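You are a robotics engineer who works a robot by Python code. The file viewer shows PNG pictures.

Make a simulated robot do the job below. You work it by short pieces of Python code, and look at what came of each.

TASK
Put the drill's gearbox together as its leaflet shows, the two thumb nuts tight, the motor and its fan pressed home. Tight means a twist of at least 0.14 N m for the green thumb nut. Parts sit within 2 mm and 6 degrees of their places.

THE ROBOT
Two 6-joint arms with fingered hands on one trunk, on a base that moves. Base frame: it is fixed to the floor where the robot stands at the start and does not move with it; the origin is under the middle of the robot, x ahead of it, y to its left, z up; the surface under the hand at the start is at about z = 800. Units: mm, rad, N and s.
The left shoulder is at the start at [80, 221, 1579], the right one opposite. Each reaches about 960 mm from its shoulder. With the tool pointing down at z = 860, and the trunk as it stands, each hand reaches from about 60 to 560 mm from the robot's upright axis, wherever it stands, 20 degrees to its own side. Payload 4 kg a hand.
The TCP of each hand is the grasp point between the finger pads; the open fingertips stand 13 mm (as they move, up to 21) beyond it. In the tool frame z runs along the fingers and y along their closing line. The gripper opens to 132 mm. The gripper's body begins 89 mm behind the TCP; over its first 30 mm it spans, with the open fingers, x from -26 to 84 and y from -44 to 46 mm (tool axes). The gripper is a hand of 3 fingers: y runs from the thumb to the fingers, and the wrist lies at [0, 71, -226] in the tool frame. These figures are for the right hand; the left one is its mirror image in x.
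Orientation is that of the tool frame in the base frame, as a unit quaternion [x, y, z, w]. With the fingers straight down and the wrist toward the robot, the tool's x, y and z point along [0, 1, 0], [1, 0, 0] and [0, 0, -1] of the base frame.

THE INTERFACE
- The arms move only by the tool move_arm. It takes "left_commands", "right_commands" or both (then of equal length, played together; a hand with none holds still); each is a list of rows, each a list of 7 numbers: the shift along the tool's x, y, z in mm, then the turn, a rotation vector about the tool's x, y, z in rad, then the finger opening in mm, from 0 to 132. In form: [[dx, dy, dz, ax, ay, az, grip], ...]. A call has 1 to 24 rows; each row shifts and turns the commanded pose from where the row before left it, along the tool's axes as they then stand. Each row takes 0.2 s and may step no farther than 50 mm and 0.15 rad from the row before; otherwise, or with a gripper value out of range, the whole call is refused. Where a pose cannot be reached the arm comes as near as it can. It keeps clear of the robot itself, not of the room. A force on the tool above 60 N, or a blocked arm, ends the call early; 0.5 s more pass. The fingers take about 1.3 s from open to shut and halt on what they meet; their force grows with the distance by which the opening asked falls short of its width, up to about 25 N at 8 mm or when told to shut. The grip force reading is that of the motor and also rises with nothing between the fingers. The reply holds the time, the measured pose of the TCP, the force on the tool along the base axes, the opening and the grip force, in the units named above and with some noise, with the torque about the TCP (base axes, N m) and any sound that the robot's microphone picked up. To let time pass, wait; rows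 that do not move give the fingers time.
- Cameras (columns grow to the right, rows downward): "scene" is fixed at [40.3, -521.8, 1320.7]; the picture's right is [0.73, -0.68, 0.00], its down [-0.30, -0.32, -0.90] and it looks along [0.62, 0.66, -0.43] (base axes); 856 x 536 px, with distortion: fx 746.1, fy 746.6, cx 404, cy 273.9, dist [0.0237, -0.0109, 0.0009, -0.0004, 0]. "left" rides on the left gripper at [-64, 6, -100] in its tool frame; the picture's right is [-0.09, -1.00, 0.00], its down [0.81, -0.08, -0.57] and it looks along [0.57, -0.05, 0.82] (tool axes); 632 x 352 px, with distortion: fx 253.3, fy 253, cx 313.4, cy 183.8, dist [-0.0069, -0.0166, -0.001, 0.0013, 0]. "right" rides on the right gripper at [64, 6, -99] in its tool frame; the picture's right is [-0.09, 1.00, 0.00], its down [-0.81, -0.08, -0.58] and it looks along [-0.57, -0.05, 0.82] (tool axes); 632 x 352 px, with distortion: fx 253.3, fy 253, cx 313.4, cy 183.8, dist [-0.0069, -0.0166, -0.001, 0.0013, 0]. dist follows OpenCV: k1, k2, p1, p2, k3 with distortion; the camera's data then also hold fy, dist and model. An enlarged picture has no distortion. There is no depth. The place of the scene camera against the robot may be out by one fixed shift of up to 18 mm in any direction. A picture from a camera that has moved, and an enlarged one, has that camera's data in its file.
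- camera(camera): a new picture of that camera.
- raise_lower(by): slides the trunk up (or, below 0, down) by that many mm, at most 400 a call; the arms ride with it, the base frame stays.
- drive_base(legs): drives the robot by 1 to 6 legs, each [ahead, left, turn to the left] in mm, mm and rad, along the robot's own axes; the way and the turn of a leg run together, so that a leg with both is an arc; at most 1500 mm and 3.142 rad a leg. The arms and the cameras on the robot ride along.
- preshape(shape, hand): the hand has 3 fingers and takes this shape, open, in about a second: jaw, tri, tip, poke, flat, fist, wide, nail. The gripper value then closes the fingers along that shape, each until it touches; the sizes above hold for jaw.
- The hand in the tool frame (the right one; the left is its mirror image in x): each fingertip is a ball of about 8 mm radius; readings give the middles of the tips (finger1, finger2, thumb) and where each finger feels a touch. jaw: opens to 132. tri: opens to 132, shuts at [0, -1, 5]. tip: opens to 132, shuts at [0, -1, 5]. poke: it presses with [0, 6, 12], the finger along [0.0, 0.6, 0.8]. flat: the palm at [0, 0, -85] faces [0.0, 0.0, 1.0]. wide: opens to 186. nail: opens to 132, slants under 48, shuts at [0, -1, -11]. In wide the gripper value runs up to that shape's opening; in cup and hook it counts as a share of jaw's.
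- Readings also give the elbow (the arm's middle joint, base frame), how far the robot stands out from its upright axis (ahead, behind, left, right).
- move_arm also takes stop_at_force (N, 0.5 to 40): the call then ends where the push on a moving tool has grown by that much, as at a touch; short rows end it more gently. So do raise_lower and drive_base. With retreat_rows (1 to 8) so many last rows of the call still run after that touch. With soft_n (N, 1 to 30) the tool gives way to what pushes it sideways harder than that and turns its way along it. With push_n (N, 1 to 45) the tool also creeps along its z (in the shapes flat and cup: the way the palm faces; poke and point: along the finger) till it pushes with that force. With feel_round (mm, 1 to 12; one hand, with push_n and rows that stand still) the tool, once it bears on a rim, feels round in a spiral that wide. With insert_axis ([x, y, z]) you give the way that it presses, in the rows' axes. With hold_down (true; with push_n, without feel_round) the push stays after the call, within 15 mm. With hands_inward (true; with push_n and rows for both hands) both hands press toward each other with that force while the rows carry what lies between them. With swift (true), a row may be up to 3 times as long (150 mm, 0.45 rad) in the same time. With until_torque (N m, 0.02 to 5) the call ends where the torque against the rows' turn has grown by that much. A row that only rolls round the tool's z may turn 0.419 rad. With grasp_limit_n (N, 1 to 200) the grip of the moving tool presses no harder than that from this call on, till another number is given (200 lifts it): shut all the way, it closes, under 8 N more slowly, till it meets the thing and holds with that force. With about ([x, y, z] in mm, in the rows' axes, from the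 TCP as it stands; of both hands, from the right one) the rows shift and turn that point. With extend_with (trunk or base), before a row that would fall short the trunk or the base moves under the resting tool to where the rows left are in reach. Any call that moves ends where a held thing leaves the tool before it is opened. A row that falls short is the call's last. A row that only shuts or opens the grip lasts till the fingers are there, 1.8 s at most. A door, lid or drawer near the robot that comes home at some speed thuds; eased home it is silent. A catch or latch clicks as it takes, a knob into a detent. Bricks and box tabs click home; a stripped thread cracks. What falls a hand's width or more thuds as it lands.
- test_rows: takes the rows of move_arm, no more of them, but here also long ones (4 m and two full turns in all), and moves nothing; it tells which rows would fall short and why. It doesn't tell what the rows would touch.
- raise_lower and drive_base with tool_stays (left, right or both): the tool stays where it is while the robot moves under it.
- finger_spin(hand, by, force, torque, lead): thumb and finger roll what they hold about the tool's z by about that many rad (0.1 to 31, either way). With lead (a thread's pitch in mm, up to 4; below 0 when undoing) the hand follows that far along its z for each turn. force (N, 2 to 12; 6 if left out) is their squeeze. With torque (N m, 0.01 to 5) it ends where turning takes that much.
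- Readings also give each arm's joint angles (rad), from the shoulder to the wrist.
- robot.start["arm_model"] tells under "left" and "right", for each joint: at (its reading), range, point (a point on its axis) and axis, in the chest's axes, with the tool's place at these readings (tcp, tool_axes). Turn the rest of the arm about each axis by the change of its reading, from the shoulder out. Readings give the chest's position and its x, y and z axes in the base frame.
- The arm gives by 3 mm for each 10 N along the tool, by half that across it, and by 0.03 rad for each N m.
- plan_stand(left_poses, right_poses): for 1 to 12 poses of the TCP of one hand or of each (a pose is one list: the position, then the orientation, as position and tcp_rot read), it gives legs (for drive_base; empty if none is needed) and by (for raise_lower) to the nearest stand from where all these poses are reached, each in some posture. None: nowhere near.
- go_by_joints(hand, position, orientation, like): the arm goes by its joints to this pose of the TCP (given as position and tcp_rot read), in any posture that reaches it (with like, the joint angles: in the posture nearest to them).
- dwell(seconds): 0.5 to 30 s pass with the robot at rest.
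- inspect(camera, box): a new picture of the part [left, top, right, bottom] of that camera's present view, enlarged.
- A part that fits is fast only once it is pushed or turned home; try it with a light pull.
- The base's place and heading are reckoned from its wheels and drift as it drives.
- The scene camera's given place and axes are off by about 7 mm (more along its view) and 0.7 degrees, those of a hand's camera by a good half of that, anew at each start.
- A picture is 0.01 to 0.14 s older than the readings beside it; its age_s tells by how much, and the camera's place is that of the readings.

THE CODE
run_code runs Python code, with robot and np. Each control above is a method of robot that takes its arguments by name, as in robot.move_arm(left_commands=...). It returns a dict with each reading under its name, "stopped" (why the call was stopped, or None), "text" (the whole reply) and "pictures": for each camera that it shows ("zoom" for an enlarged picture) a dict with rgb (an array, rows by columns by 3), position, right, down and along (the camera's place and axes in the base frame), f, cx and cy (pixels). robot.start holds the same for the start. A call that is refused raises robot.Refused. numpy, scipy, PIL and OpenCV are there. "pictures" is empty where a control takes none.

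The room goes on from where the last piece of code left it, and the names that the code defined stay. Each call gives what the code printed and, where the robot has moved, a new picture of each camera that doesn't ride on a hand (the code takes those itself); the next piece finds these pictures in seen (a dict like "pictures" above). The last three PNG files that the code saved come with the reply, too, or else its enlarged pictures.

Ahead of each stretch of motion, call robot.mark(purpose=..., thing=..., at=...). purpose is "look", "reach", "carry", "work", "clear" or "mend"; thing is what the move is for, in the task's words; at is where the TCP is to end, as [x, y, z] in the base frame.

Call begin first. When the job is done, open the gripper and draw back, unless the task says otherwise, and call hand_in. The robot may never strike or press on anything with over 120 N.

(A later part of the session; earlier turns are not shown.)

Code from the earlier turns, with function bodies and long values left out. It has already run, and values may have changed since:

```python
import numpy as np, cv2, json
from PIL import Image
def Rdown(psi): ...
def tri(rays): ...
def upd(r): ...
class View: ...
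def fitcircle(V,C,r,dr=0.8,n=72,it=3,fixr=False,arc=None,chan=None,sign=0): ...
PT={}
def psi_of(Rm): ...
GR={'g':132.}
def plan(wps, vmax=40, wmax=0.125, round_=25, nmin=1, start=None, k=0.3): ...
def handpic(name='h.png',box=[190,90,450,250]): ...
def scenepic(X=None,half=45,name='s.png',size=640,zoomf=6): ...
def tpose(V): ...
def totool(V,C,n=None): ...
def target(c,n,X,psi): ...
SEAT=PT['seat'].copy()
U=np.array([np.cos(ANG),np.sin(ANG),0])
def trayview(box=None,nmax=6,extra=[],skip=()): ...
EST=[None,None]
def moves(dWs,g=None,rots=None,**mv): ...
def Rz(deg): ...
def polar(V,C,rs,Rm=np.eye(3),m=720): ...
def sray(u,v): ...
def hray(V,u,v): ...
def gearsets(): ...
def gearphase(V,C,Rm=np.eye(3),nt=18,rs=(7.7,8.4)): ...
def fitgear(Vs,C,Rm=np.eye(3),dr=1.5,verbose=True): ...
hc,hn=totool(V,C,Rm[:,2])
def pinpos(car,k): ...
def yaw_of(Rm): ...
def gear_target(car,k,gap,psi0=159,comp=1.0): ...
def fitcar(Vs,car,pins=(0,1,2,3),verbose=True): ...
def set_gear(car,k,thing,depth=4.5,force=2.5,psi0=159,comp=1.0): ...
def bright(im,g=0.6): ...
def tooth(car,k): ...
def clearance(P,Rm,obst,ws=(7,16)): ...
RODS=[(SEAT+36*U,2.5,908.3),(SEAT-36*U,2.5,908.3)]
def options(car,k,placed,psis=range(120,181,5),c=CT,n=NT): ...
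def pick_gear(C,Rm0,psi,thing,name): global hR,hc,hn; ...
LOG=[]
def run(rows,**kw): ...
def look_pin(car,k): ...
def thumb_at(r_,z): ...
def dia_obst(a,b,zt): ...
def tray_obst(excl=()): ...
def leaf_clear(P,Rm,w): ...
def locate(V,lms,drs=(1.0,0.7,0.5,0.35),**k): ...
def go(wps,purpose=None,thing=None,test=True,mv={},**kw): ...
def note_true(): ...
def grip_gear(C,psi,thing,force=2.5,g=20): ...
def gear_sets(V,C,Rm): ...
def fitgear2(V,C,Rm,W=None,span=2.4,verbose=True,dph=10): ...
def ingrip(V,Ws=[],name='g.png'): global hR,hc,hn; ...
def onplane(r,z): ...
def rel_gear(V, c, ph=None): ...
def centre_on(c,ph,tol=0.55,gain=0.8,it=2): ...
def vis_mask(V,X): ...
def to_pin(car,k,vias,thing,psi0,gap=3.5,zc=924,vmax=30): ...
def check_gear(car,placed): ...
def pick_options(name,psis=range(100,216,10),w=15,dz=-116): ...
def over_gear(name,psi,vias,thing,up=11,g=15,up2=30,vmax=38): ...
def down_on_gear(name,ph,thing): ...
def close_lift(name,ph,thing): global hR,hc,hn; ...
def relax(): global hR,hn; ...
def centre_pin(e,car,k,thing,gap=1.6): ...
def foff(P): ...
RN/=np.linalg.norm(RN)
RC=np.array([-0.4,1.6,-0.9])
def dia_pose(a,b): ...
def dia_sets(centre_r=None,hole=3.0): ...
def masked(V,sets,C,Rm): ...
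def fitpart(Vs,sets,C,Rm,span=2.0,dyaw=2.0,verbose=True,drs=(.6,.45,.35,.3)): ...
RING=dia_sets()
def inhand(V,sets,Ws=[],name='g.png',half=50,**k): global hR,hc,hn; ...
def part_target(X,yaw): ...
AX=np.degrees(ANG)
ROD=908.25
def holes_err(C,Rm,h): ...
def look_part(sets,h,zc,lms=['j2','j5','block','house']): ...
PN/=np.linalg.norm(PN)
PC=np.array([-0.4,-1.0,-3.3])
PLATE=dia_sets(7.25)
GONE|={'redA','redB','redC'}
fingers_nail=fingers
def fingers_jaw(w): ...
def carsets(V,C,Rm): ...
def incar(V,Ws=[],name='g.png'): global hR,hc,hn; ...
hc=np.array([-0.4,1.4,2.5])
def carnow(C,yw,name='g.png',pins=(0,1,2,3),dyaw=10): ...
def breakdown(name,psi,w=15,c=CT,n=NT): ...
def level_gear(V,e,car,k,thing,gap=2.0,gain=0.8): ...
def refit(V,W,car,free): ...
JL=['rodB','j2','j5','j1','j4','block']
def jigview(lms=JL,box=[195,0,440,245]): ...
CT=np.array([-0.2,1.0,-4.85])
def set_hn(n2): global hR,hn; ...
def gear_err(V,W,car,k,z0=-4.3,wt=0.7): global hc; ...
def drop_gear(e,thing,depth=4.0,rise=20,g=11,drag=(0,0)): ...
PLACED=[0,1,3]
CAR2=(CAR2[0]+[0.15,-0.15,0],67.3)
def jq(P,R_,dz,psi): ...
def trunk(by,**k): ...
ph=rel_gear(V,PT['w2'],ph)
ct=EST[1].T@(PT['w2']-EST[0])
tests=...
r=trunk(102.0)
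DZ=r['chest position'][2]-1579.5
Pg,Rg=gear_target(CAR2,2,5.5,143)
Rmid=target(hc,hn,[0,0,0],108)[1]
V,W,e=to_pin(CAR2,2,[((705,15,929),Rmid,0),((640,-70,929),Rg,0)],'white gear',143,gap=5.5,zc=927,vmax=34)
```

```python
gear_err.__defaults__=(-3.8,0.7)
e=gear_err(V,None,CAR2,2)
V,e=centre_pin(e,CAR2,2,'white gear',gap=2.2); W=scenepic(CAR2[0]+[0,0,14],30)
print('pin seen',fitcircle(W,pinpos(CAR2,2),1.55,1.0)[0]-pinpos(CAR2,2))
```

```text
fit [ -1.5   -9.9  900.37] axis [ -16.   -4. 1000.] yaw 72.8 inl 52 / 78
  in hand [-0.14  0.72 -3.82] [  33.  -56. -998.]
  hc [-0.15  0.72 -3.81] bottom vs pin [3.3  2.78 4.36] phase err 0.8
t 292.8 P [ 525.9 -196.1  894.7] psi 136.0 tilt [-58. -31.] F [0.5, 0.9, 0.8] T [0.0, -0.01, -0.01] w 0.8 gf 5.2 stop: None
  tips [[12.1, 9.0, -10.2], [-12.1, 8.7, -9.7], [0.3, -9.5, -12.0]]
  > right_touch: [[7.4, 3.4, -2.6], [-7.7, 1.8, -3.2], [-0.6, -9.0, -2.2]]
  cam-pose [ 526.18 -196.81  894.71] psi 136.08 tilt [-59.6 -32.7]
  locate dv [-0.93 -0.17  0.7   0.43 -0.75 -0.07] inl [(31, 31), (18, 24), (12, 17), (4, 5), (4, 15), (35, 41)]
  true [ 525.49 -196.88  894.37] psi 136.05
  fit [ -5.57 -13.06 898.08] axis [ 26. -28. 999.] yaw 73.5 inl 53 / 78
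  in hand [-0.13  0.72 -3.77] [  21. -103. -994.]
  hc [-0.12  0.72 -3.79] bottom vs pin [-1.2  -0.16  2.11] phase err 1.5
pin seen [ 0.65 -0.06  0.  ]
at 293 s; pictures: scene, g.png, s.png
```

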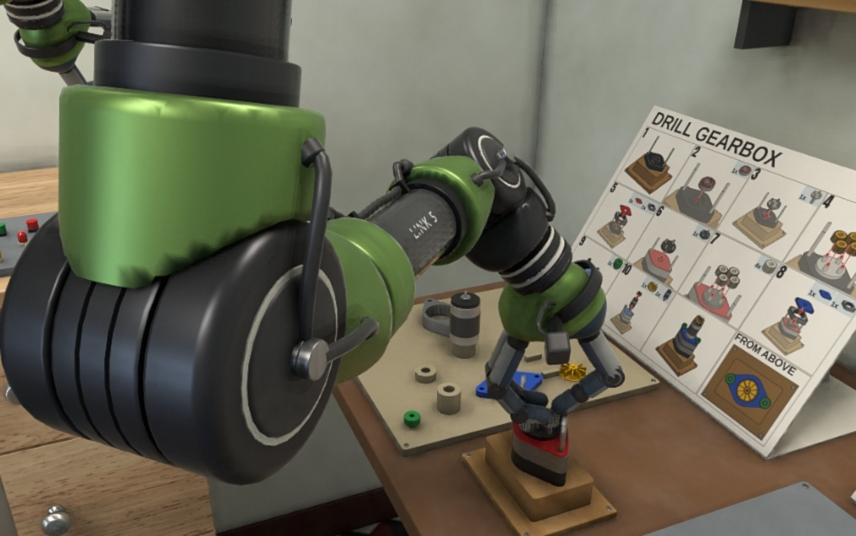

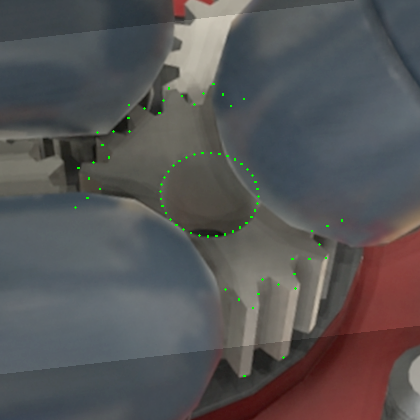

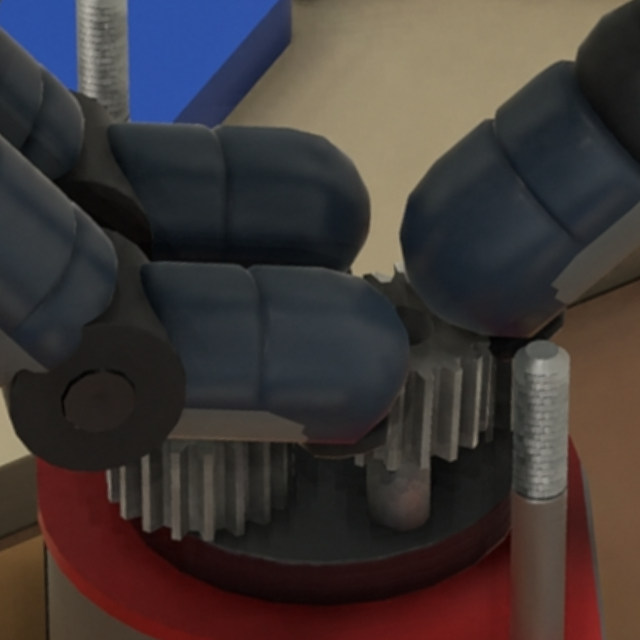

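```python
drop_gear(np.array([-0.75,-0.15,2.1]),'white gear',depth=4.5,rise=26); PLACED=[0,1,2,3]
V,W=check_gear(CAR2,PLACED)
```

```text
t 294.4 P [ 527.1 -197.5  889.1] psi 136.0 tilt [-58. -31.] F [-0.6, -1.0, -1.1] T [0.0, 0.02, 0.0] w 0.8 gf 5.0 stop: None
  tips [[12.1, 9.0, -10.2], [-12.1, 8.7, -9.7], [0.3, -9.5, -12.0]]
  > right_touch: [[6.8, 4.0, -2.7], [-8.1, 2.3, -2.8], [-0.6, -7.2, -1.9]]
  cam-pose [ 527.64 -196.99  887.27] psi 135.99 tilt [-59.5 -33.7]
t 296.4 P [ 525.5 -197.8  914.5] psi 136.0 tilt [-58. -31.] F [-0.6, 0.0, -0.1] T [-0.02, 0.01, -0.01] w 10.9 gf 0.1 stop: None
  tips [[11.7, 13.6, -10.6], [-12.4, 12.8, -11.4], [0.1, -15.3, -12.2]]
  cam-pose [ 524.67 -197.69  914.37] psi 135.99 tilt [-58.6 -33. ]
  locate dv [-0.77 -0.27 -1.21  0.18  0.07  0.64] inl [(32, 32), (20, 24), (14, 22), (2, 3), (14, 14), (45, 53)]
  true [ 524.98 -197.28  913.91] psi 136.04
  gear 0 hand [ 0.17 -0.26] r 3.28 e 0.02;  gear 0 scene [-0.02 -0.4 ] r 2.95 e 0.09;
  gear 1 hand [-1.06 -0.12] r 3.51 e 0.13;  gear 1 scene [ 0.47 -0.25] r 3.24 e 0.02;
  gear 2 hand [ 0.04 -0.11] r 3.27 e 0.02;  gear 2 scene [ 0.22 -0.04] r 3.24 e 0.02;
  gear 3 hand [ 0.4  -0.46] r 3.27 e 0.02;  gear 3 scene [ 0.59 -0.4 ] r 3.23 e 0.02;
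at 296 s; pictures: scene, h.png, s.png
```

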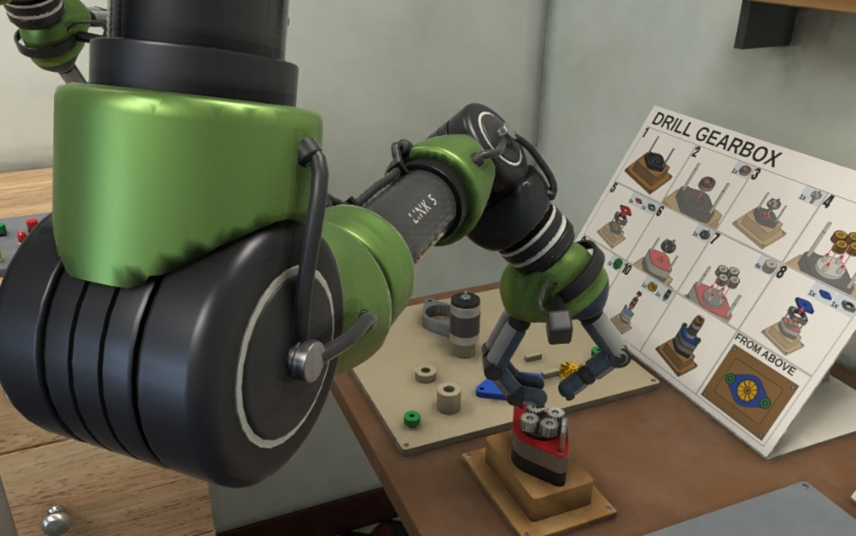

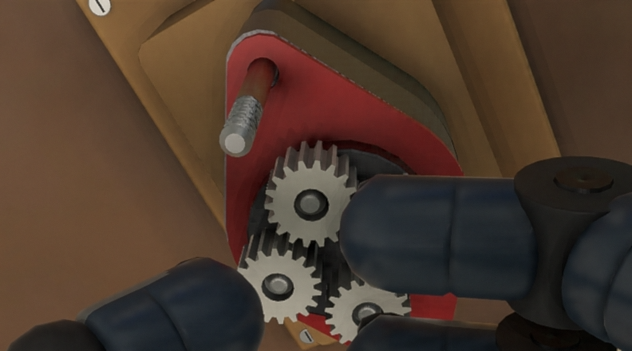

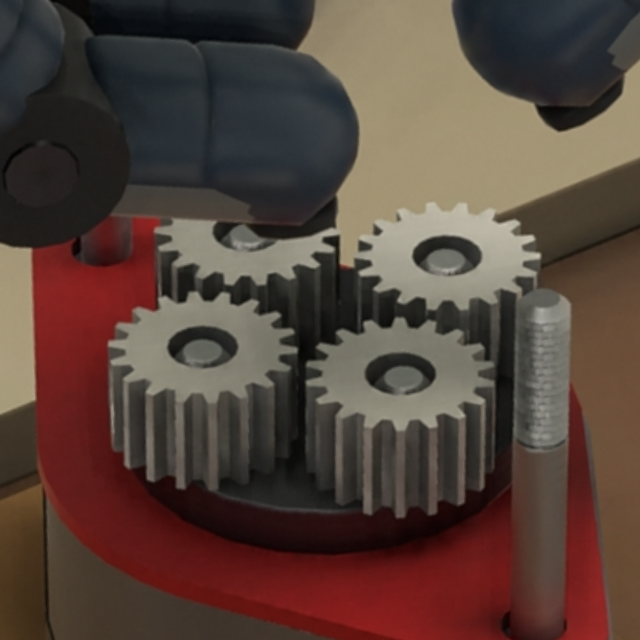

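```python
r=go([((530,-190,938),142,14)],'clear','white gear',vmax=16)
r=upd(robot.preshape(shape='jaw',hand='right')); GR['g']=132; fingers=fingers_jaw
C2r,a2=dia_pose('r2A','r2B'); print(C2r,a2)
Pg,Rg=target(RC,RN,C2r,a2+90)
r=go([((610,-40,945),Rg,70),((Pg[0],Pg[1],938),Rg,59),(Pg+[0,0,27],Rg,59)],'reach','second ring gear',vmax=38,round_=24)
V=trayview([230,40,400,215],skip=['r2A','r2B']); handpic(); print(RING[0][0].shape,len(RING))
```

```text
t 297.2 P [ 530.7 -191.   938.2] psi 141.7 tilt [ 2. -4.] F [0.0, 0.7, 0.2] T [-0.02, 0.02, 0.01] w 13.7 gf 0.1 stop: None
  tips [[12.5, 14.9, -11.3], [-12.0, 14.9, -9.8], [-0.7, -16.6, -11.9]]
  cam-pose [ 530.61 -191.65  938.63] psi 141.70 tilt [ 2.6 -4.7]
[682.5   98.82 827.02] 70.37859877411333
t 301.4 P [683.2  98.5 852.3] psi 160.4 tilt [ 1. 23.] F [0.1, -0.7, -0.1] T [-0.03, -0.02, 0.01] w 59.5 gf 0.1 stop: None
  tips [[12.4, 37.7, 4.8], [-12.0, 37.6, 5.1], [0.3, -39.0, 4.0]]
  cam-pose [683.36  97.72 852.28] psi 160.26 tilt [ 1.  22.2]
  lm ['s1']
  locate dv [-0.42 -0.44 -0.36 -0.14  0.28 -0.16] inl [(27, 31)]
  true [683.62  97.79 852.6 ] psi 160.27
(80, 3) 3
at 301 s; pictures: scene, h.png
```

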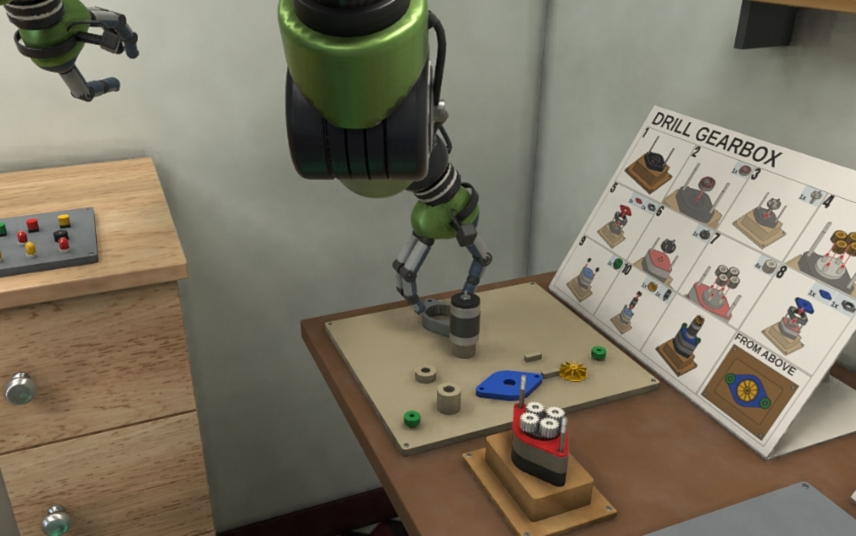

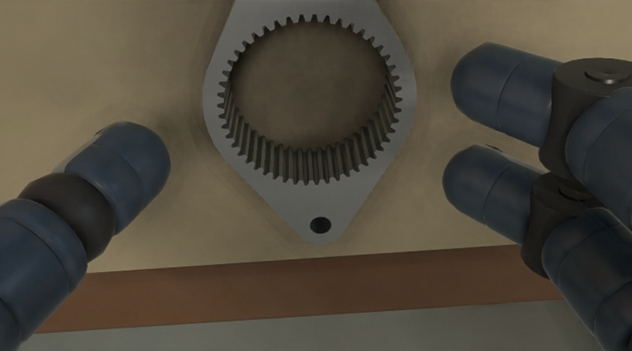

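```python
C,Rm=fitpart([V],RING,C2r,Rz(a2),span=2.4); ct=totool(V,C); print(C-C2r,ct)
EST[0]=C2r-EST[1]@ct
Pt,Rt=EST; d=C2r-(Pt+Rt@RC); print(d)
assert np.linalg.norm(d[:2])<3.5
robot.mark(purpose='reach',thing='second ring gear',at=[float(x) for x in Pt+d])
r=moves([d*[.4,.4,.2],d*[.4,.4,.3],d*[.1,.1,.28],d*[0,0,.15],d*[0,0,.06]])
V=View('right').grab([235,60,400,235]); handpic()
C,Rm=fitpart([V],RING,C2r,Rz(a2),span=2.4); ct=totool(V,C); print(ct,RC,yaw_of(Rm)+90-psi_of(tpose(V)[1]))
```

```text
fit [151.07 281.61 827.65] axis [  -1.    1. 1000.] yaw 70.3 inl 127 / 128
[-0.92 -0.22  0.63] [-0.23  1.69 24.98]
[ -0.7   -0.1  -25.87]
t 302.8 P [679.5  98.5 828.3] psi 160.4 tilt [ 1. 23.] F [0.8, -0.3, -0.4] T [-0.01, 0.04, 0.0] w 59.5 gf 0.1 stop: None
  tips [[12.4, 37.7, 4.8], [-12.0, 37.6, 5.1], [0.3, -39.0, 4.0]]
  cam-pose [681.08  97.41 829.49] psi 160.30 tilt [ 1.8 23.7]
  fit [151.48 281.01 828.22] axis [   2.   -0. 1000.] yaw 70.4 inl 124 / 128
[-0.87 -0.67  1.25] [-0.4  1.6 -0.9] 0.07534888445917431
at 303 s; pictures: scene, h.png
```

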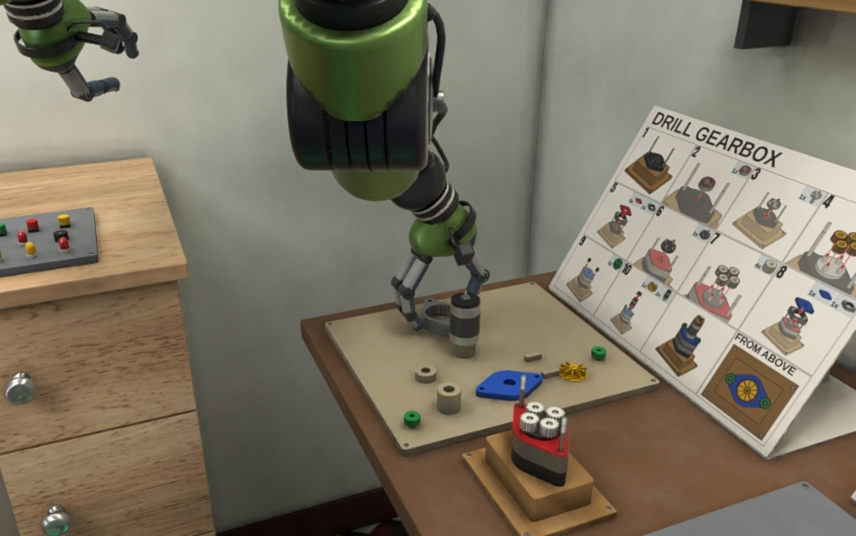

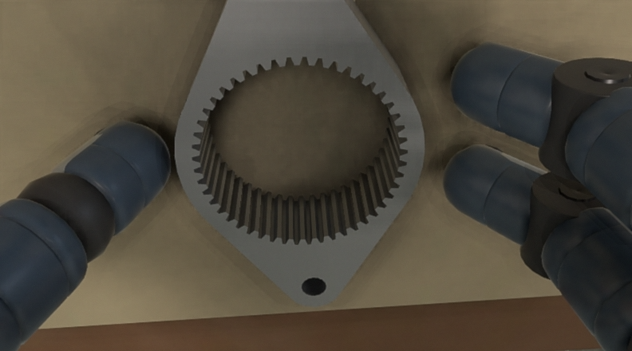

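```python
EST[0]=C2r-EST[1]@ct; d=EST[1]@(ct-RC)*0.9
r=moves([d*.6,d*.4])
r=run([[0,0,0,0,0,0,0]],grasp_limit_n=12); GONE|={'r2A','r2B'}
robot.mark(purpose='carry',thing='second ring gear',at=[float(x) for x in EST[0]+[0,0,22]])
r=moves([(0,0,2),(0,0,5),(0,0,7),(0,0,8)])
V=View('right').grab([235,60,400,235]); handpic()
hc=RC.copy(); hR=EST[1].T@Rz(a2); C,Rm=inhand(V,RING)
```

```text
t 303.5 P [682.8  98.2 826.8] psi 160.4 tilt [ 4. 22.] F [-0.4, -0.2, 0.0] T [-0.01, -0.01, -0.01] w 59.5 gf 0.1 stop: None
  tips [[12.4, 37.7, 4.8], [-12.0, 37.6, 5.1], [0.3, -39.0, 4.0]]
  cam-pose [682.06  98.15 825.84] psi 160.25 tilt [ 3.4 21.5]
t 304.9 P [682.7  97.9 826.7] psi 160.4 tilt [ 4. 22.] F [0.5, 1.2, 0.0] T [0.01, 0.01, 0.01] w 45.0 gf 12.3 stop: None
  tips [[11.8, 31.2, 5.2], [-11.7, 31.1, 5.5], [0.3, -31.2, 4.1]]
  > right_mean force: [-0.01, -0.01, -0.04]
  > right_touch: [[9.9, 25.5, 5.0], [-8.5, 25.7, 4.8], [0.9, -23.7, 4.3]]
  cam-pose [682.01  97.96 825.63] psi 160.25 tilt [ 3.5 22. ]
t 306.2 P [682.9  98.  847.5] psi 160.3 tilt [ 5. 21.] F [-0.4, -0.2, -1.9] T [0.01, 0.01, -0.01] w 45.1 gf 12.3 stop: None
  tips [[11.8, 31.2, 5.2], [-11.7, 31.1, 5.5], [0.3, -31.2, 4.1]]
  > right_touch: [[10.1, 25.6, 4.7], [-9.3, 26.5, 5.0], [1.0, -23.5, 3.6]]
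  cam-pose [682.6   97.34 847.41] psi 160.22 tilt [ 4.5 21.4]
  fit [149.68 280.58 849.29] axis [ -10.    9. 1000.] yaw 70.2 inl 117 / 128
  in hand [ 0.6   2.4  -1.83] [  -2.   34. -999.]
at 306 s; pictures: scene, h.png, g.png
```

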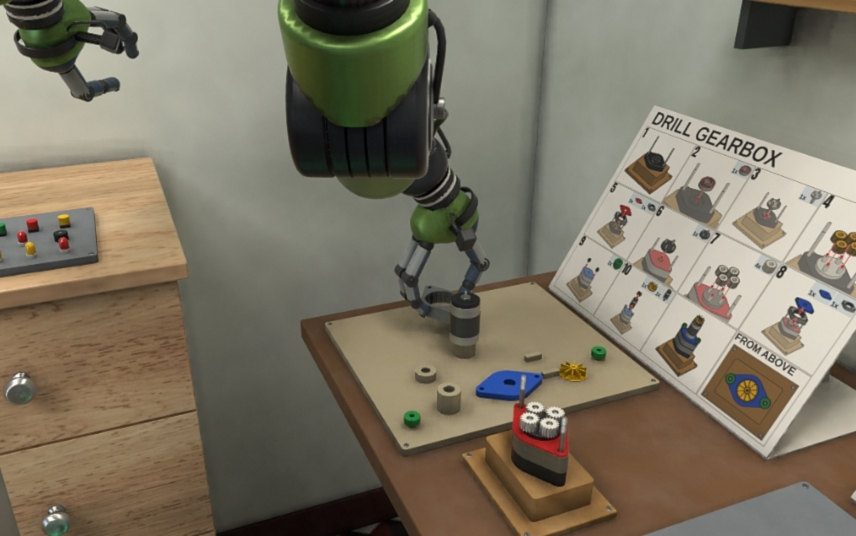

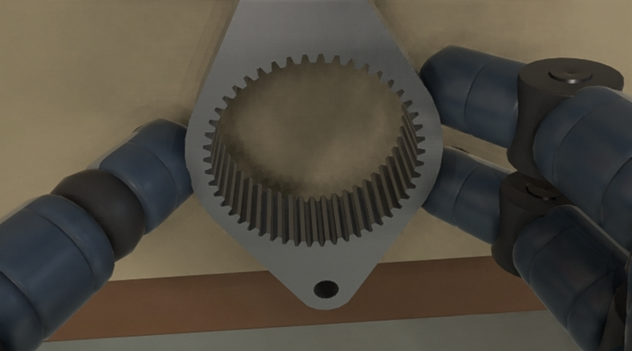

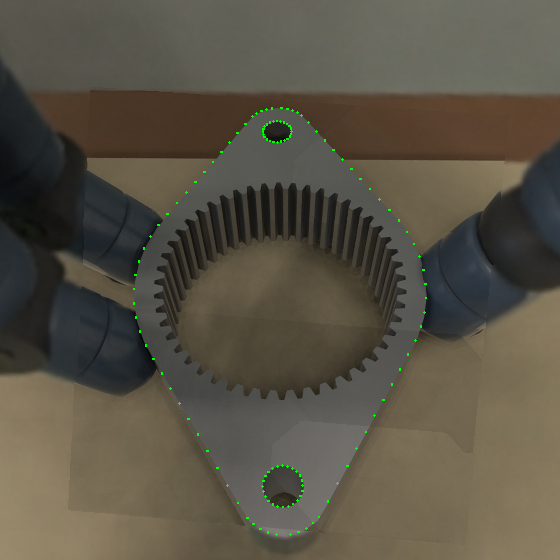

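```python
Pg,Rg=part_target(np.r_[SEAT[:2],ROD+18+7],AX); print(Pg,psi_of(Rg))
r=go([((684,101,942),EST[1],0),((600,-50,950),Rg,0),((Pg[0]+3,Pg[1]+5,945),Rg,0),(Pg,Rg,0)],'carry','second ring gear',vmax=36,round_=18)
V,W,C,Rm=look_part(RING,18,925,lms=['j2','j5','j1','j4','block'])
```

```text
[ 532.9  -183.28  931.34] 159.0647879899389
t 309.9 P [ 537.8 -184.9  929.9] psi 159.4 tilt [15. 27.] F [0.7, -0.5, -1.6] T [-0.02, 0.03, -0.03] w 45.0 gf 11.8 stop: None
  tips [[11.8, 31.2, 5.2], [-11.7, 31.1, 5.5], [0.3, -31.2, 4.1]]
  > right_touch: [[10.0, 25.3, 5.2], [-8.7, 25.8, 4.7], [1.4, -24.6, 3.6]]
  cam-pose [ 537.96 -185.35  931.21] psi 159.35 tilt [14.9 24.8]
  locate dv [-0.03  2.34  0.25  0.82  0.1   0.68] inl [(17, 24), (0, 0), (3, 8), (15, 24), (49, 58)]
  true [ 537.18 -184.44  930.75] psi 159.41
  fit [  4.32  -1.05 932.1 ] axis [  -7.   -1. 1000.] yaw 69.2 inl 169 / 256
  in hand [ 0.46  2.39 -1.28] [  -2.   36. -999.]
  holes vs rods [array([ 4.37, -1.01,  5.96]), array([ 4.5 , -1.06,  5.73])]
at 310 s; pictures: scene, g.png
```

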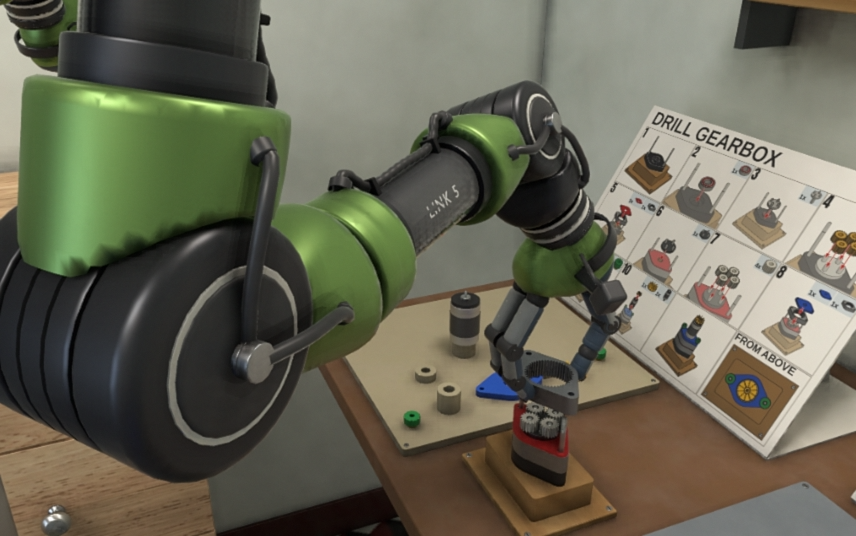

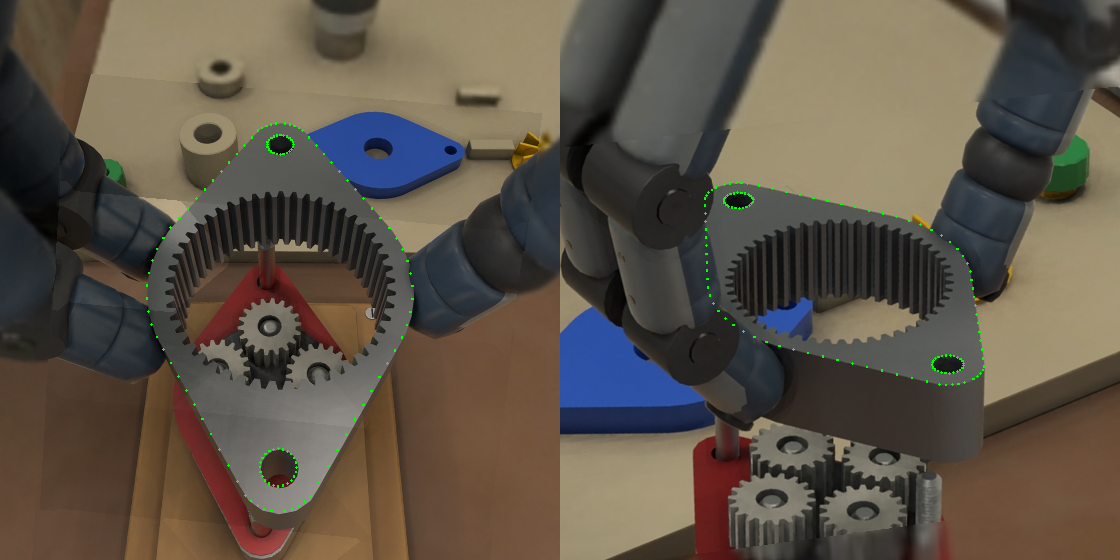

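```python
d=np.array([-4.2,1.0,-3.8]); robot.mark(purpose='carry',thing='second ring gear',at=[float(x) for x in EST[0]+d])
r=moves([d*[.45,.45,.2],d*[.4,.4,.4],d*[.15,.15,.4]])
V,W,C,Rm=look_part(RING,18,922,lms=['j2','j5','j1','j4','block'])
```

```text
t 310.8 P [ 533.  -183.5  925.2] psi 159.4 tilt [13. 26.] F [-0.7, 0.5, -1.4] T [0.01, -0.01, -0.01] w 45.0 gf 11.7 stop: None
  tips [[11.8, 31.2, 5.2], [-11.7, 31.1, 5.5], [0.3, -31.2, 4.1]]
  > right_touch: [[9.5, 25.9, 5.2], [-9.0, 25.7, 5.8], [1.6, -24.8, 4.5]]
  cam-pose [ 533.79 -182.36  925.87] psi 159.32 tilt [12.9 25.7]
  locate dv [ 1.4   1.27 -0.59  0.71 -0.57  0.24] inl [(16, 24), (0, 0), (4, 14), (9, 17), (45, 59)]
  true [ 532.81 -182.4   925.29] psi 159.39
  fit [ -0.03   0.75 926.54] axis [  -7.    1. 1000.] yaw 69.3 inl 167 / 256
  in hand [ 0.68  2.28 -1.19] [   0.   37. -999.]
  holes vs rods [array([-0.02,  0.79,  0.37]), array([0.23, 0.7 , 0.22])]
at 311 s; pictures: scene, g.png
```

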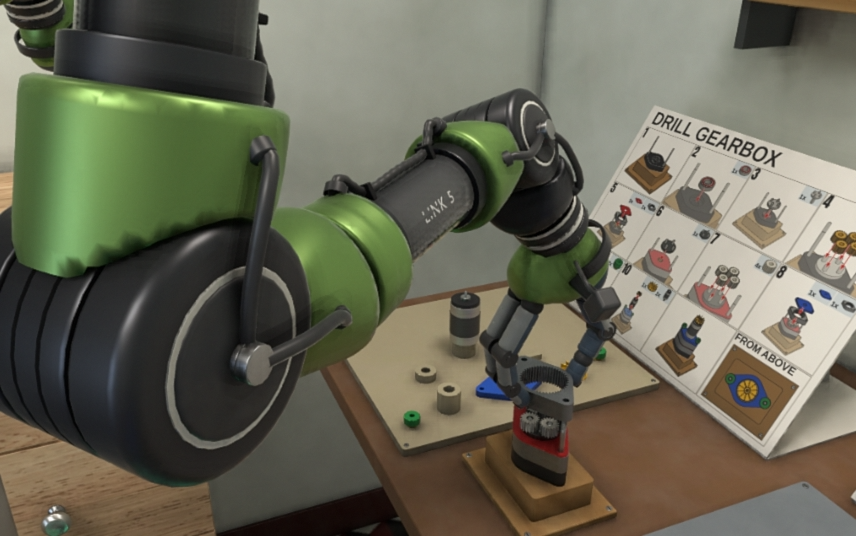

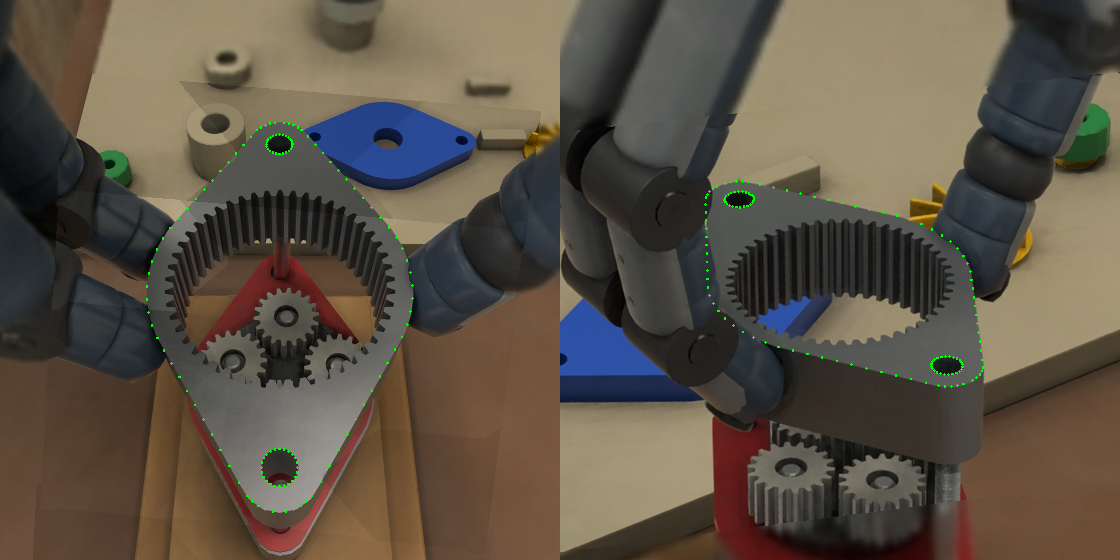

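```python
ds=[(0,-0.4,0),(0,-0.35,-0.3),(0,0,-1),(0,0,-1.5),(0,0,-2.5),(0,0,-4),(0.1,-0.1,-4.5),(0.1,-0.1,-4),(0,0,-2.5),(0,0,-1.5),(0,0,-1.5),(0,0,-2),(0,0,-3),(0,0,-3.5),(0,0,-2.5),(0,0,-1.5),(0,0,-1),(0,0,-0.8)]
print(np.sum(ds,0)); robot.mark(purpose='carry',thing='second ring gear',at=[float(x) for x in EST[0]+np.sum(ds,0)])
r=moves(ds,stop_at_force=4)
V,W,C,Rm=look_part(RING,18,EST[0][2],lms=['j2','j5','j1','j4','block'])
```

```text
[  0.2   -0.95 -37.6 ]
t 315.4 P [ 534.5 -180.8  899.8] psi 159.6 tilt [22. 10.] F [1.0, 3.3, 18.9] T [-0.16, 0.19, -0.01] w 38.4 gf 11.8 stop: stopped in row 18 (right hand): the force on the tool changed by as much as was asked; the commanded pose now lies on the row's line, as far along as the tool got
  tips [[12.0, 27.8, 4.4], [-12.1, 26.2, 4.0], [0.6, -21.6, 2.2]]
  > right_touch: [[7.1, 26.7, 12.1], [-7.0, 23.5, 12.7], [5.4, -24.2, 11.5]]
  > stopped in row 18 (right hand): the force on the tool changed by as much as was asked; the commanded pose now lies on the row's line, as far along as the tool got
  cam-pose [ 534.58 -180.83  900.58] psi 159.63 tilt [19.8 10.6]
  locate dv [-0.79 -0.99  2.3   0.65  1.19 -0.21] inl [(2, 10), (0, 0), (1, 9), (1, 6), (21, 41)]
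  true [ 534.47 -179.54  901.62] psi 159.51
  fit [  2.96   3.88 902.96] axis [-42.  -2. 999.] yaw 71.8 inl 48 / 240
  in hand [-0.05  1.11 -1.33] [   1.   56. -998.]
  holes vs rods [array([  2.13,   4.48, -22.71]), array([  5.32,   3.36, -23.83])]
at 317 s; pictures: scene, g.png
```

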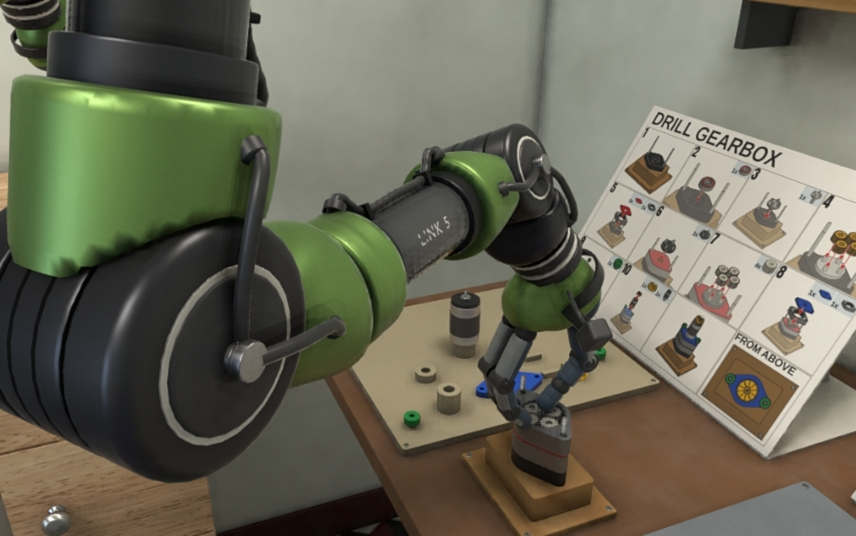

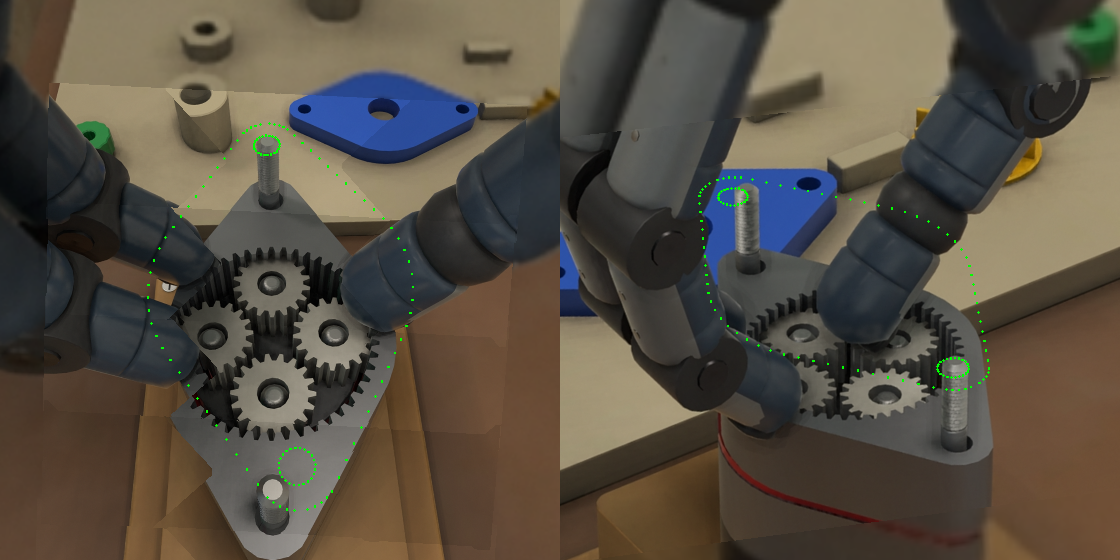

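```python
robot.mark(purpose='clear',thing='second ring gear',at=[float(x) for x in EST[0]+[0,0,26]])
r=moves([(0,0,6),(0,0,6),(0,0,7),(0,0,7)],g=56)
V=jigview(JL); handpic(box=[210,20,420,200]); W=scenepic(np.r_[SEAT[:2],885],50)
C,Rm=fitpart([V,W],RING,np.r_[SEAT[:2],889.3],Rz(AX))
```

```text
t 318.6 P [ 533.9 -183.4  915.2] psi 159.4 tilt [16. 30.] F [0.6, -0.5, 0.6] T [0.0, 0.01, 0.03] w 55.7 gf 0.1 stop: None
  tips [[12.3, 36.2, 5.2], [-12.4, 35.5, 5.1], [-0.1, -36.5, 3.2]]
  cam-pose [ 533.96 -182.65  914.99] psi 159.29 tilt [16.2 28.4]
  locate dv [-0.73  0.44 -1.64  0.39 -0.89  0.48] inl [(32, 32), (18, 24), (0, 0), (24, 24), (24, 24), (43, 52)]
  true [ 533.38 -182.79  914.15] psi 159.38
  fit [  0.11  -0.62 889.33] axis [  -2.   -2. 1000.] yaw 69.1 inl 209 / 256
at 319 s; pictures: scene, h.png, s.png
```

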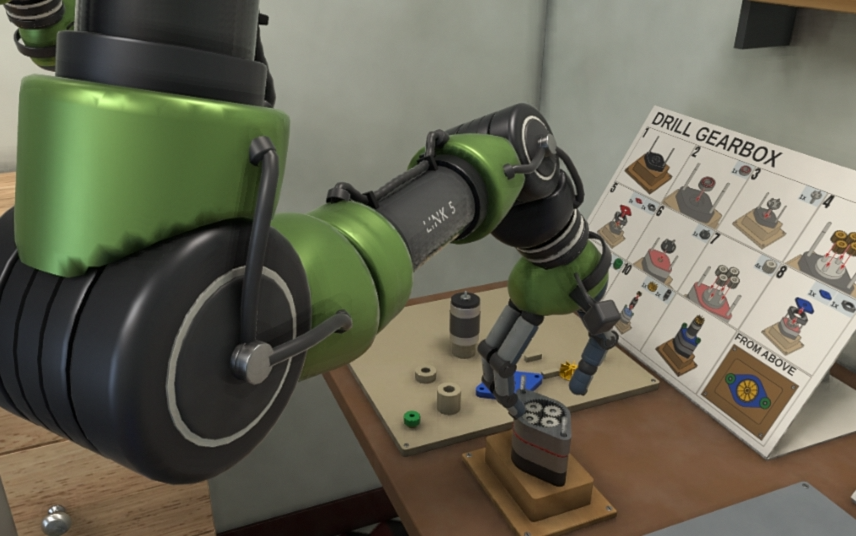

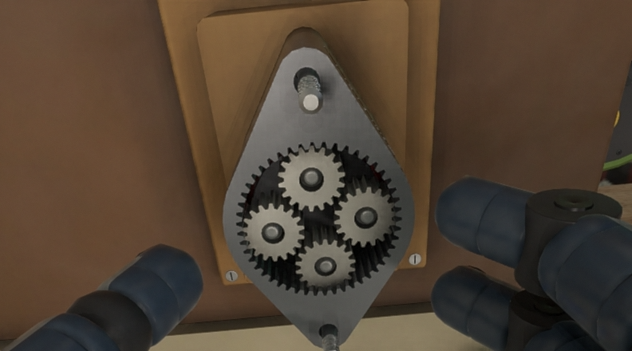

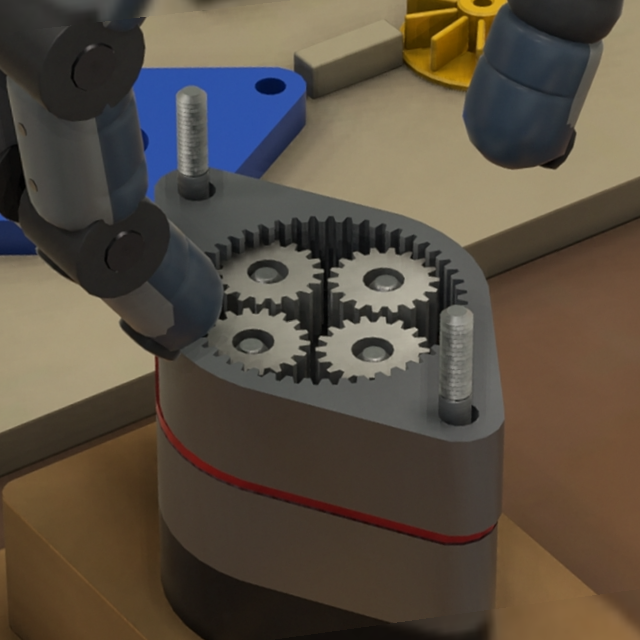

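```python
cs=[]
for j in range(4):
    p=pinpos(CAR2,j); c1=fitcircle(V,p,3.22,2.0)[0]; c1=fitcircle(V,c1,3.22,0.8)[0]; c2=fitcircle(W,c1,3.22,0.8)[0]
    o1,o2=V.pose()[0],W.pose()[0]; X,res=tri([(o1,(c1-o1)/np.linalg.norm(c1-o1)),(o2,(c2-o2)/np.linalg.norm(c2-o2))]); cs.append(X)
    print(j,np.round(X-[SEAT[0],SEAT[1],0],2),np.round(res,2),'r %.2f ang %.1f'%(np.linalg.norm(X[:2]-SEAT[:2]),np.degrees(np.arctan2(*(X-SEAT)[1::-1]))))
print('centre',np.mean(cs,0)-[SEAT[0],SEAT[1],0])
print(LOG[-2]['r']['text'][:1500])
bright(Image.fromarray(V.pic(np.r_[SEAT[:2],886],30,700)[0]),0.7).save('g.png')
```

```text
0 [  4.48  13.12 886.33] [0. 0.] r 13.87 ang 71.1
1 [-11.97   4.32 886.25] [0.01 0.01] r 12.73 ang 160.2
2 [ -3.21 -12.1  886.23] [0.02 0.02] r 12.52 ang -104.9
3 [ 13.13  -3.15 886.3 ] [0.01 0.01] r 13.50 ang -13.5
centre [  0.61   0.55 886.28]
clock: 315.4
left_position: [444.8, 471.2, 1133.7]
left_tcp_rot: [0.494, 0.705, 0.47, 0.195]
left_contact_force: [0.0, -0.1, 0.4]
left_ft_torque: [-0.02, 0.0, -0.02]
left_width: 29.0
left_finger_force: 0.1
left_shape: jaw
left_fingertips: [[-12.1, 23.1, 6.0], [11.6, 22.6, 5.2], [0.5, -24.5, 3.6]]
left_joint angles: [0.253, -0.096, 0.0, 2.248, -0.098, -1.758, -0.3]
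left_elbow: [80.3, 171.3, 1149.5]
right_position: [534.5, -180.8, 899.8]
right_tcp_rot: [-0.571, 0.821, 0.012, 0.002]
right_contact_force: [1.0, 3.3, 18.9]
right_ft_torque: [-0.16, 0.19, -0.01]
right_width: 38.4
right_finger_force: 11.8
right_shape: jaw
right_fingertips: [[12.0, 27.8, 4.4], [-12.1, 26.2, 4.0], [0.6, -21.6, 2.2]]
right_touch: [[7.1, 26.7, 12.1], [-7.0, 23.5, 12.7], [5.4, -24.2, 11.5]]
right_joint angles: [0.133, -0.433, 0.0, 1.991, -0.452, -1.031, -2.347]
right_elbow: [147.0, -262.8, 1170.0]
right joints allow a turn about the tool's z of: [1.396, -0.349]
trunk travel left (down, up): [-777.0, 63.0]
robot x, y, heading: [96.5, -61.6, 0.44]
stands out: [565.0, 290.0, 362.0, 360.0]
chest position: [96.5, -58.6, 1525.4]
chest axes: [[0.9066, 0.4221, 0.0007], [-0.4221, 0.9066, -0.0018], [-0.0014, 0.0013, 1.0]]
stopped in row 18 (right hand): the force on the tool changed by as much as was asked; the commanded pose now lies on the row's line, as far along as the tool got
at 319 s; pictures: g.png
```

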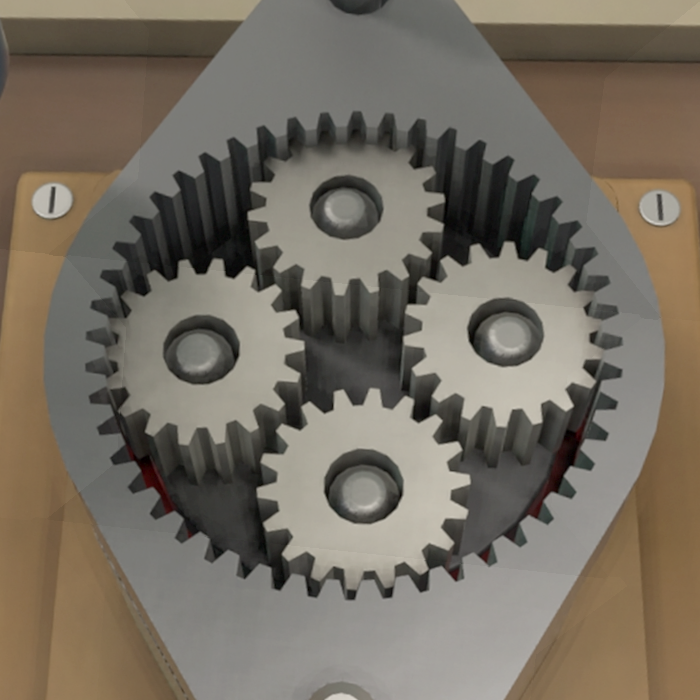

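```python
fingers=fingers_nail; GONE|={'w1','w2','w3','w4'}
print(PC,PN); CB,aB=dia_pose('blA','blB'); print(CB,aB)
for psi in (60,64,67.3,72,76):
  for n in (PN,np.array([0,0.0,-1]),np.array([0,0.03,-1])):
    Pg,Rg=target(PC,n/np.linalg.norm(n),CB,psi)
    print(psi,n,[round(min(clearance(Pg+[0,0,u],Rg,tray_obst(['blA']),(w,)) for u in (0,5,10,15,20,30,40)),1) for w in (36,44,47)],jq(Pg,Rg,DZ,psi)[1:],jq(Pg+[0,0,30],Rg,DZ,psi)[1:])
```

```text
[-0.4 -1.  -3.3] [ 0.   -0.01 -1.  ]
[632.21 -64.06 816.99] 157.31876598413496
60 [ 0.   -0.01 -1.  ] [np.float64(4.8), np.float64(4.2), np.float64(4.0)] (np.float64(0.0), np.float64(0.13)) (np.float64(0.0), np.float64(0.03))
60 [ 0.  0. -1.] [np.float64(5.2), np.float64(4.6), np.float64(4.3)] (np.float64(0.0), np.float64(0.13)) (np.float64(0.0), np.float64(0.03))
60 [ 0.    0.03 -1.  ] [np.float64(6.4), np.float64(5.7), np.float64(5.5)] (np.float64(0.0), np.float64(0.15)) (np.float64(0.0), np.float64(0.05))
64 [ 0.   -0.01 -1.  ] [np.float64(3.8), np.float64(3.1), np.float64(2.9)] (np.float64(0.0), np.float64(0.15)) (np.float64(0.0), np.float64(0.05))
64 [ 0.  0. -1.] [np.float64(4.2), np.float64(3.5), np.float64(3.3)] (np.float64(0.0), np.float64(0.15)) (np.float64(0.0), np.float64(0.05))
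64 [ 0.    0.03 -1.  ] [np.float64(5.5), np.float64(4.8), np.float64(4.6)] (np.float64(0.0), np.float64(0.16)) (np.float64(0.0), np.float64(0.06))
67.3 [ 0.   -0.01 -1.  ] [np.float64(3.6), np.float64(2.9), np.float64(2.6)] (np.float64(0.0), np.float64(0.16)) (np.float64(0.0), np.float64(0.06))
67.3 [ 0.  0. -1.] [np.float64(4.0), np.float64(3.3), np.float64(3.0)] (np.float64(0.0), np.float64(0.17)) (np.float64(0.0), np.float64(0.07))
67.3 [ 0.    0.03 -1.  ] [np.float64(5.4), np.float64(4.6), np.float64(4.4)] (np.float64(0.0), np.float64(0.18)) (np.float64(0.0), np.float64(0.08))
72 [ 0.   -0.01 -1.  ] [np.float64(4.3), np.float64(3.6), np.float64(3.3)] (np.float64(0.0), np.float64(0.19)) (np.float64(0.0), np.float64(0.09))
72 [ 0.  0. -1.] [np.float64(4.7), np.float64(4.0), np.float64(3.8)] (np.float64(0.0), np.float64(0.19)) (np.float64(0.0), np.float64(0.09))
72 [ 0.    0.03 -1.  ] [np.float64(6.1), np.float64(5.4), np.float64(5.1)] (np.float64(0.0), np.float64(0.2)) (np.float64(0.0), np.float64(0.11))
76 [ 0.   -0.01 -1.  ] [np.float64(5.8), np.float64(5.1), np.float64(4.8)] (np.float64(0.0), np.float64(0.21)) (np.float64(0.0), np.float64(0.11))
76 [ 0.  0. -1.] [np.float64(6.2), np.float64(5.5), np.float64(5.3)] (np.float64(0.0), np.float64(0.21)) (np.float64(0.0), np.float64(0.12))
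76 [ 0.    0.03 -1.  ] [np.float64(7.6), np.float64(6.9), np.float64(6.6)] (np.float64(0.0), np.float64(0.23)) (np.float64(0.0), np.float64(0.13))
at 319 s; pictures: none, as the robot has not moved
```

```python
BN=np.array([0,0.015,-1]); BN/=np.linalg.norm(BN); BCc=np.array([-0.4,-1.2,-4.0])
STACK=[(SEAT+t*U,26-19*abs(t)/36,897.3) for t in (-36,-27,-18,-9,0,9,18,27,36)]
Pg,Rg=target(BCc,BN,CB,aB-90); yv=Rg[:,1]*[1,1,0]
P1=np.array([541,-176,936.]); 
wps=[((610,-125,915),Rdown(118),46),(Pg-14*yv+[0,0,42],Rdown(80),46),(Pg-6*yv+[0,0,12],Rg,46)]
rows,out=plan(wps,start=(P1,Rdown(152)),vmax=32,round_=18); print(len(rows))
for P_,R_ in out: print(np.round(P_),round(psi_of(R_)),round(clearance(P_,R_,tray_obst([])+RODS+STACK,(46,70)),1),round(clearance(P_,R_,tray_obst([])+RODS+STACK,(46,)),1),jq(P_,R_,DZ,psi_of(R_))[1:])
```

```text
16
[ 545. -173.  935.] 150 30.5 30.5 (np.float64(0.0), np.float64(0.5))
[ 551. -168.  933.] 147 27.2 27.2 (np.float64(0.0), np.float64(0.53))
[ 560. -162.  930.] 143 24.7 24.7 (np.float64(0.0), np.float64(0.57))
[ 571. -154.  927.] 137 20.1 20.1 (np.float64(0.0), np.float64(0.59))
[ 585. -144.  923.] 131 23.3 23.3 (np.float64(0.0), np.float64(0.51))
[ 599. -133.  918.] 124 39.2 39.2 (np.float64(0.0), np.float64(0.43))
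[ 610. -123.  912.] 117 54.2 54.2 (np.float64(0.0), np.float64(0.36))
[ 614. -114.  902.] 110 64.4 64.4 (np.float64(0.0), np.float64(0.3))
[ 617. -105.  891.] 103 52.6 61.3 (np.float64(0.0), np.float64(0.24))
[620. -96. 880.] 96 36.8 47.2 (np.float64(0.0), np.float64(0.19))
[623. -87. 869.] 89 23.9 34.9 (np.float64(0.0), np.float64(0.15))
[626. -79. 858.] 82 15.6 24.9 (np.float64(0.0), np.float64(0.12))
[628. -74. 847.] 77 12.6 18.7 (np.float64(0.0), np.float64(0.11))
[629. -71. 837.] 72 8.2 13.3 (np.float64(0.0), np.float64(0.12))
[630. -69. 830.] 69 5.6 10.8 (np.float64(0.0), np.float64(0.13))
[630. -68. 825.] 67 4.2 9.5 (np.float64(0.0), np.float64(0.13))
at 319 s; pictures: none, as the robot has not moved
```

```python
r=go([(P1,Rdown(152),56)],'clear','second ring gear',vmax=16)
r=upd(robot.preshape(shape='nail',hand='right')); GR['g']=132
r=go(wps,'reach','blue cover',vmax=32,round_=18)
V=trayview([205,90,430,225],skip=['blA','blB','blC']); handpic(); W=scenepic(np.array([640,-20,855.]),60)
C,Rm=fitpart([V],PLATE,CB,Rz(aB),span=2.4); ct=totool(V,C); print(C-CB,ct)
```

```text
t 319.6 P [ 540.5 -176.2  938.3] psi 152.0 tilt [-3.  1.] F [-0.3, 0.6, -1.4] T [-0.01, -0.02, 0.02] w 56.1 gf 0.2 stop: None
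  tips [[12.3, 36.2, 5.2], [-12.4, 35.5, 5.1], [-0.1, -36.5, 3.2]]
  cam-pose [ 540.45 -177.61  937.39] psi 152.05 tilt [-4.8 -1.3]
t 324.2 P [628.1 -66.1 825.5] psi 67.2 tilt [14. -1.] F [0.7, 0.1, 0.7] T [0.02, 0.03, 0.0] w 44.8 gf 0.1 stop: None
  tips [[11.8, 30.8, -9.7], [-11.6, 30.6, -11.8], [-0.1, -32.4, -12.0]]
  cam-pose [629.46 -65.68 825.32] psi 66.98 tilt [15.  -2.9]
  lm ['fan', 'nut1', 's3']
  locate dv [-1.95 -2.29 -4.03 -0.34 -0.9   0.36] inl [(25, 32), (17, 32), (16, 24)]
  true [628.86 -66.07 824.61] psi 67.09
  fit [101.68 118.92 817.04] axis [  -3.    3. 1000.] yaw 157.3 inl 114 / 157
[-0.03 -0.03  0.06] [-2.3   3.04  7.6 ]
at 324 s; pictures: scene, h.png, s.png
```

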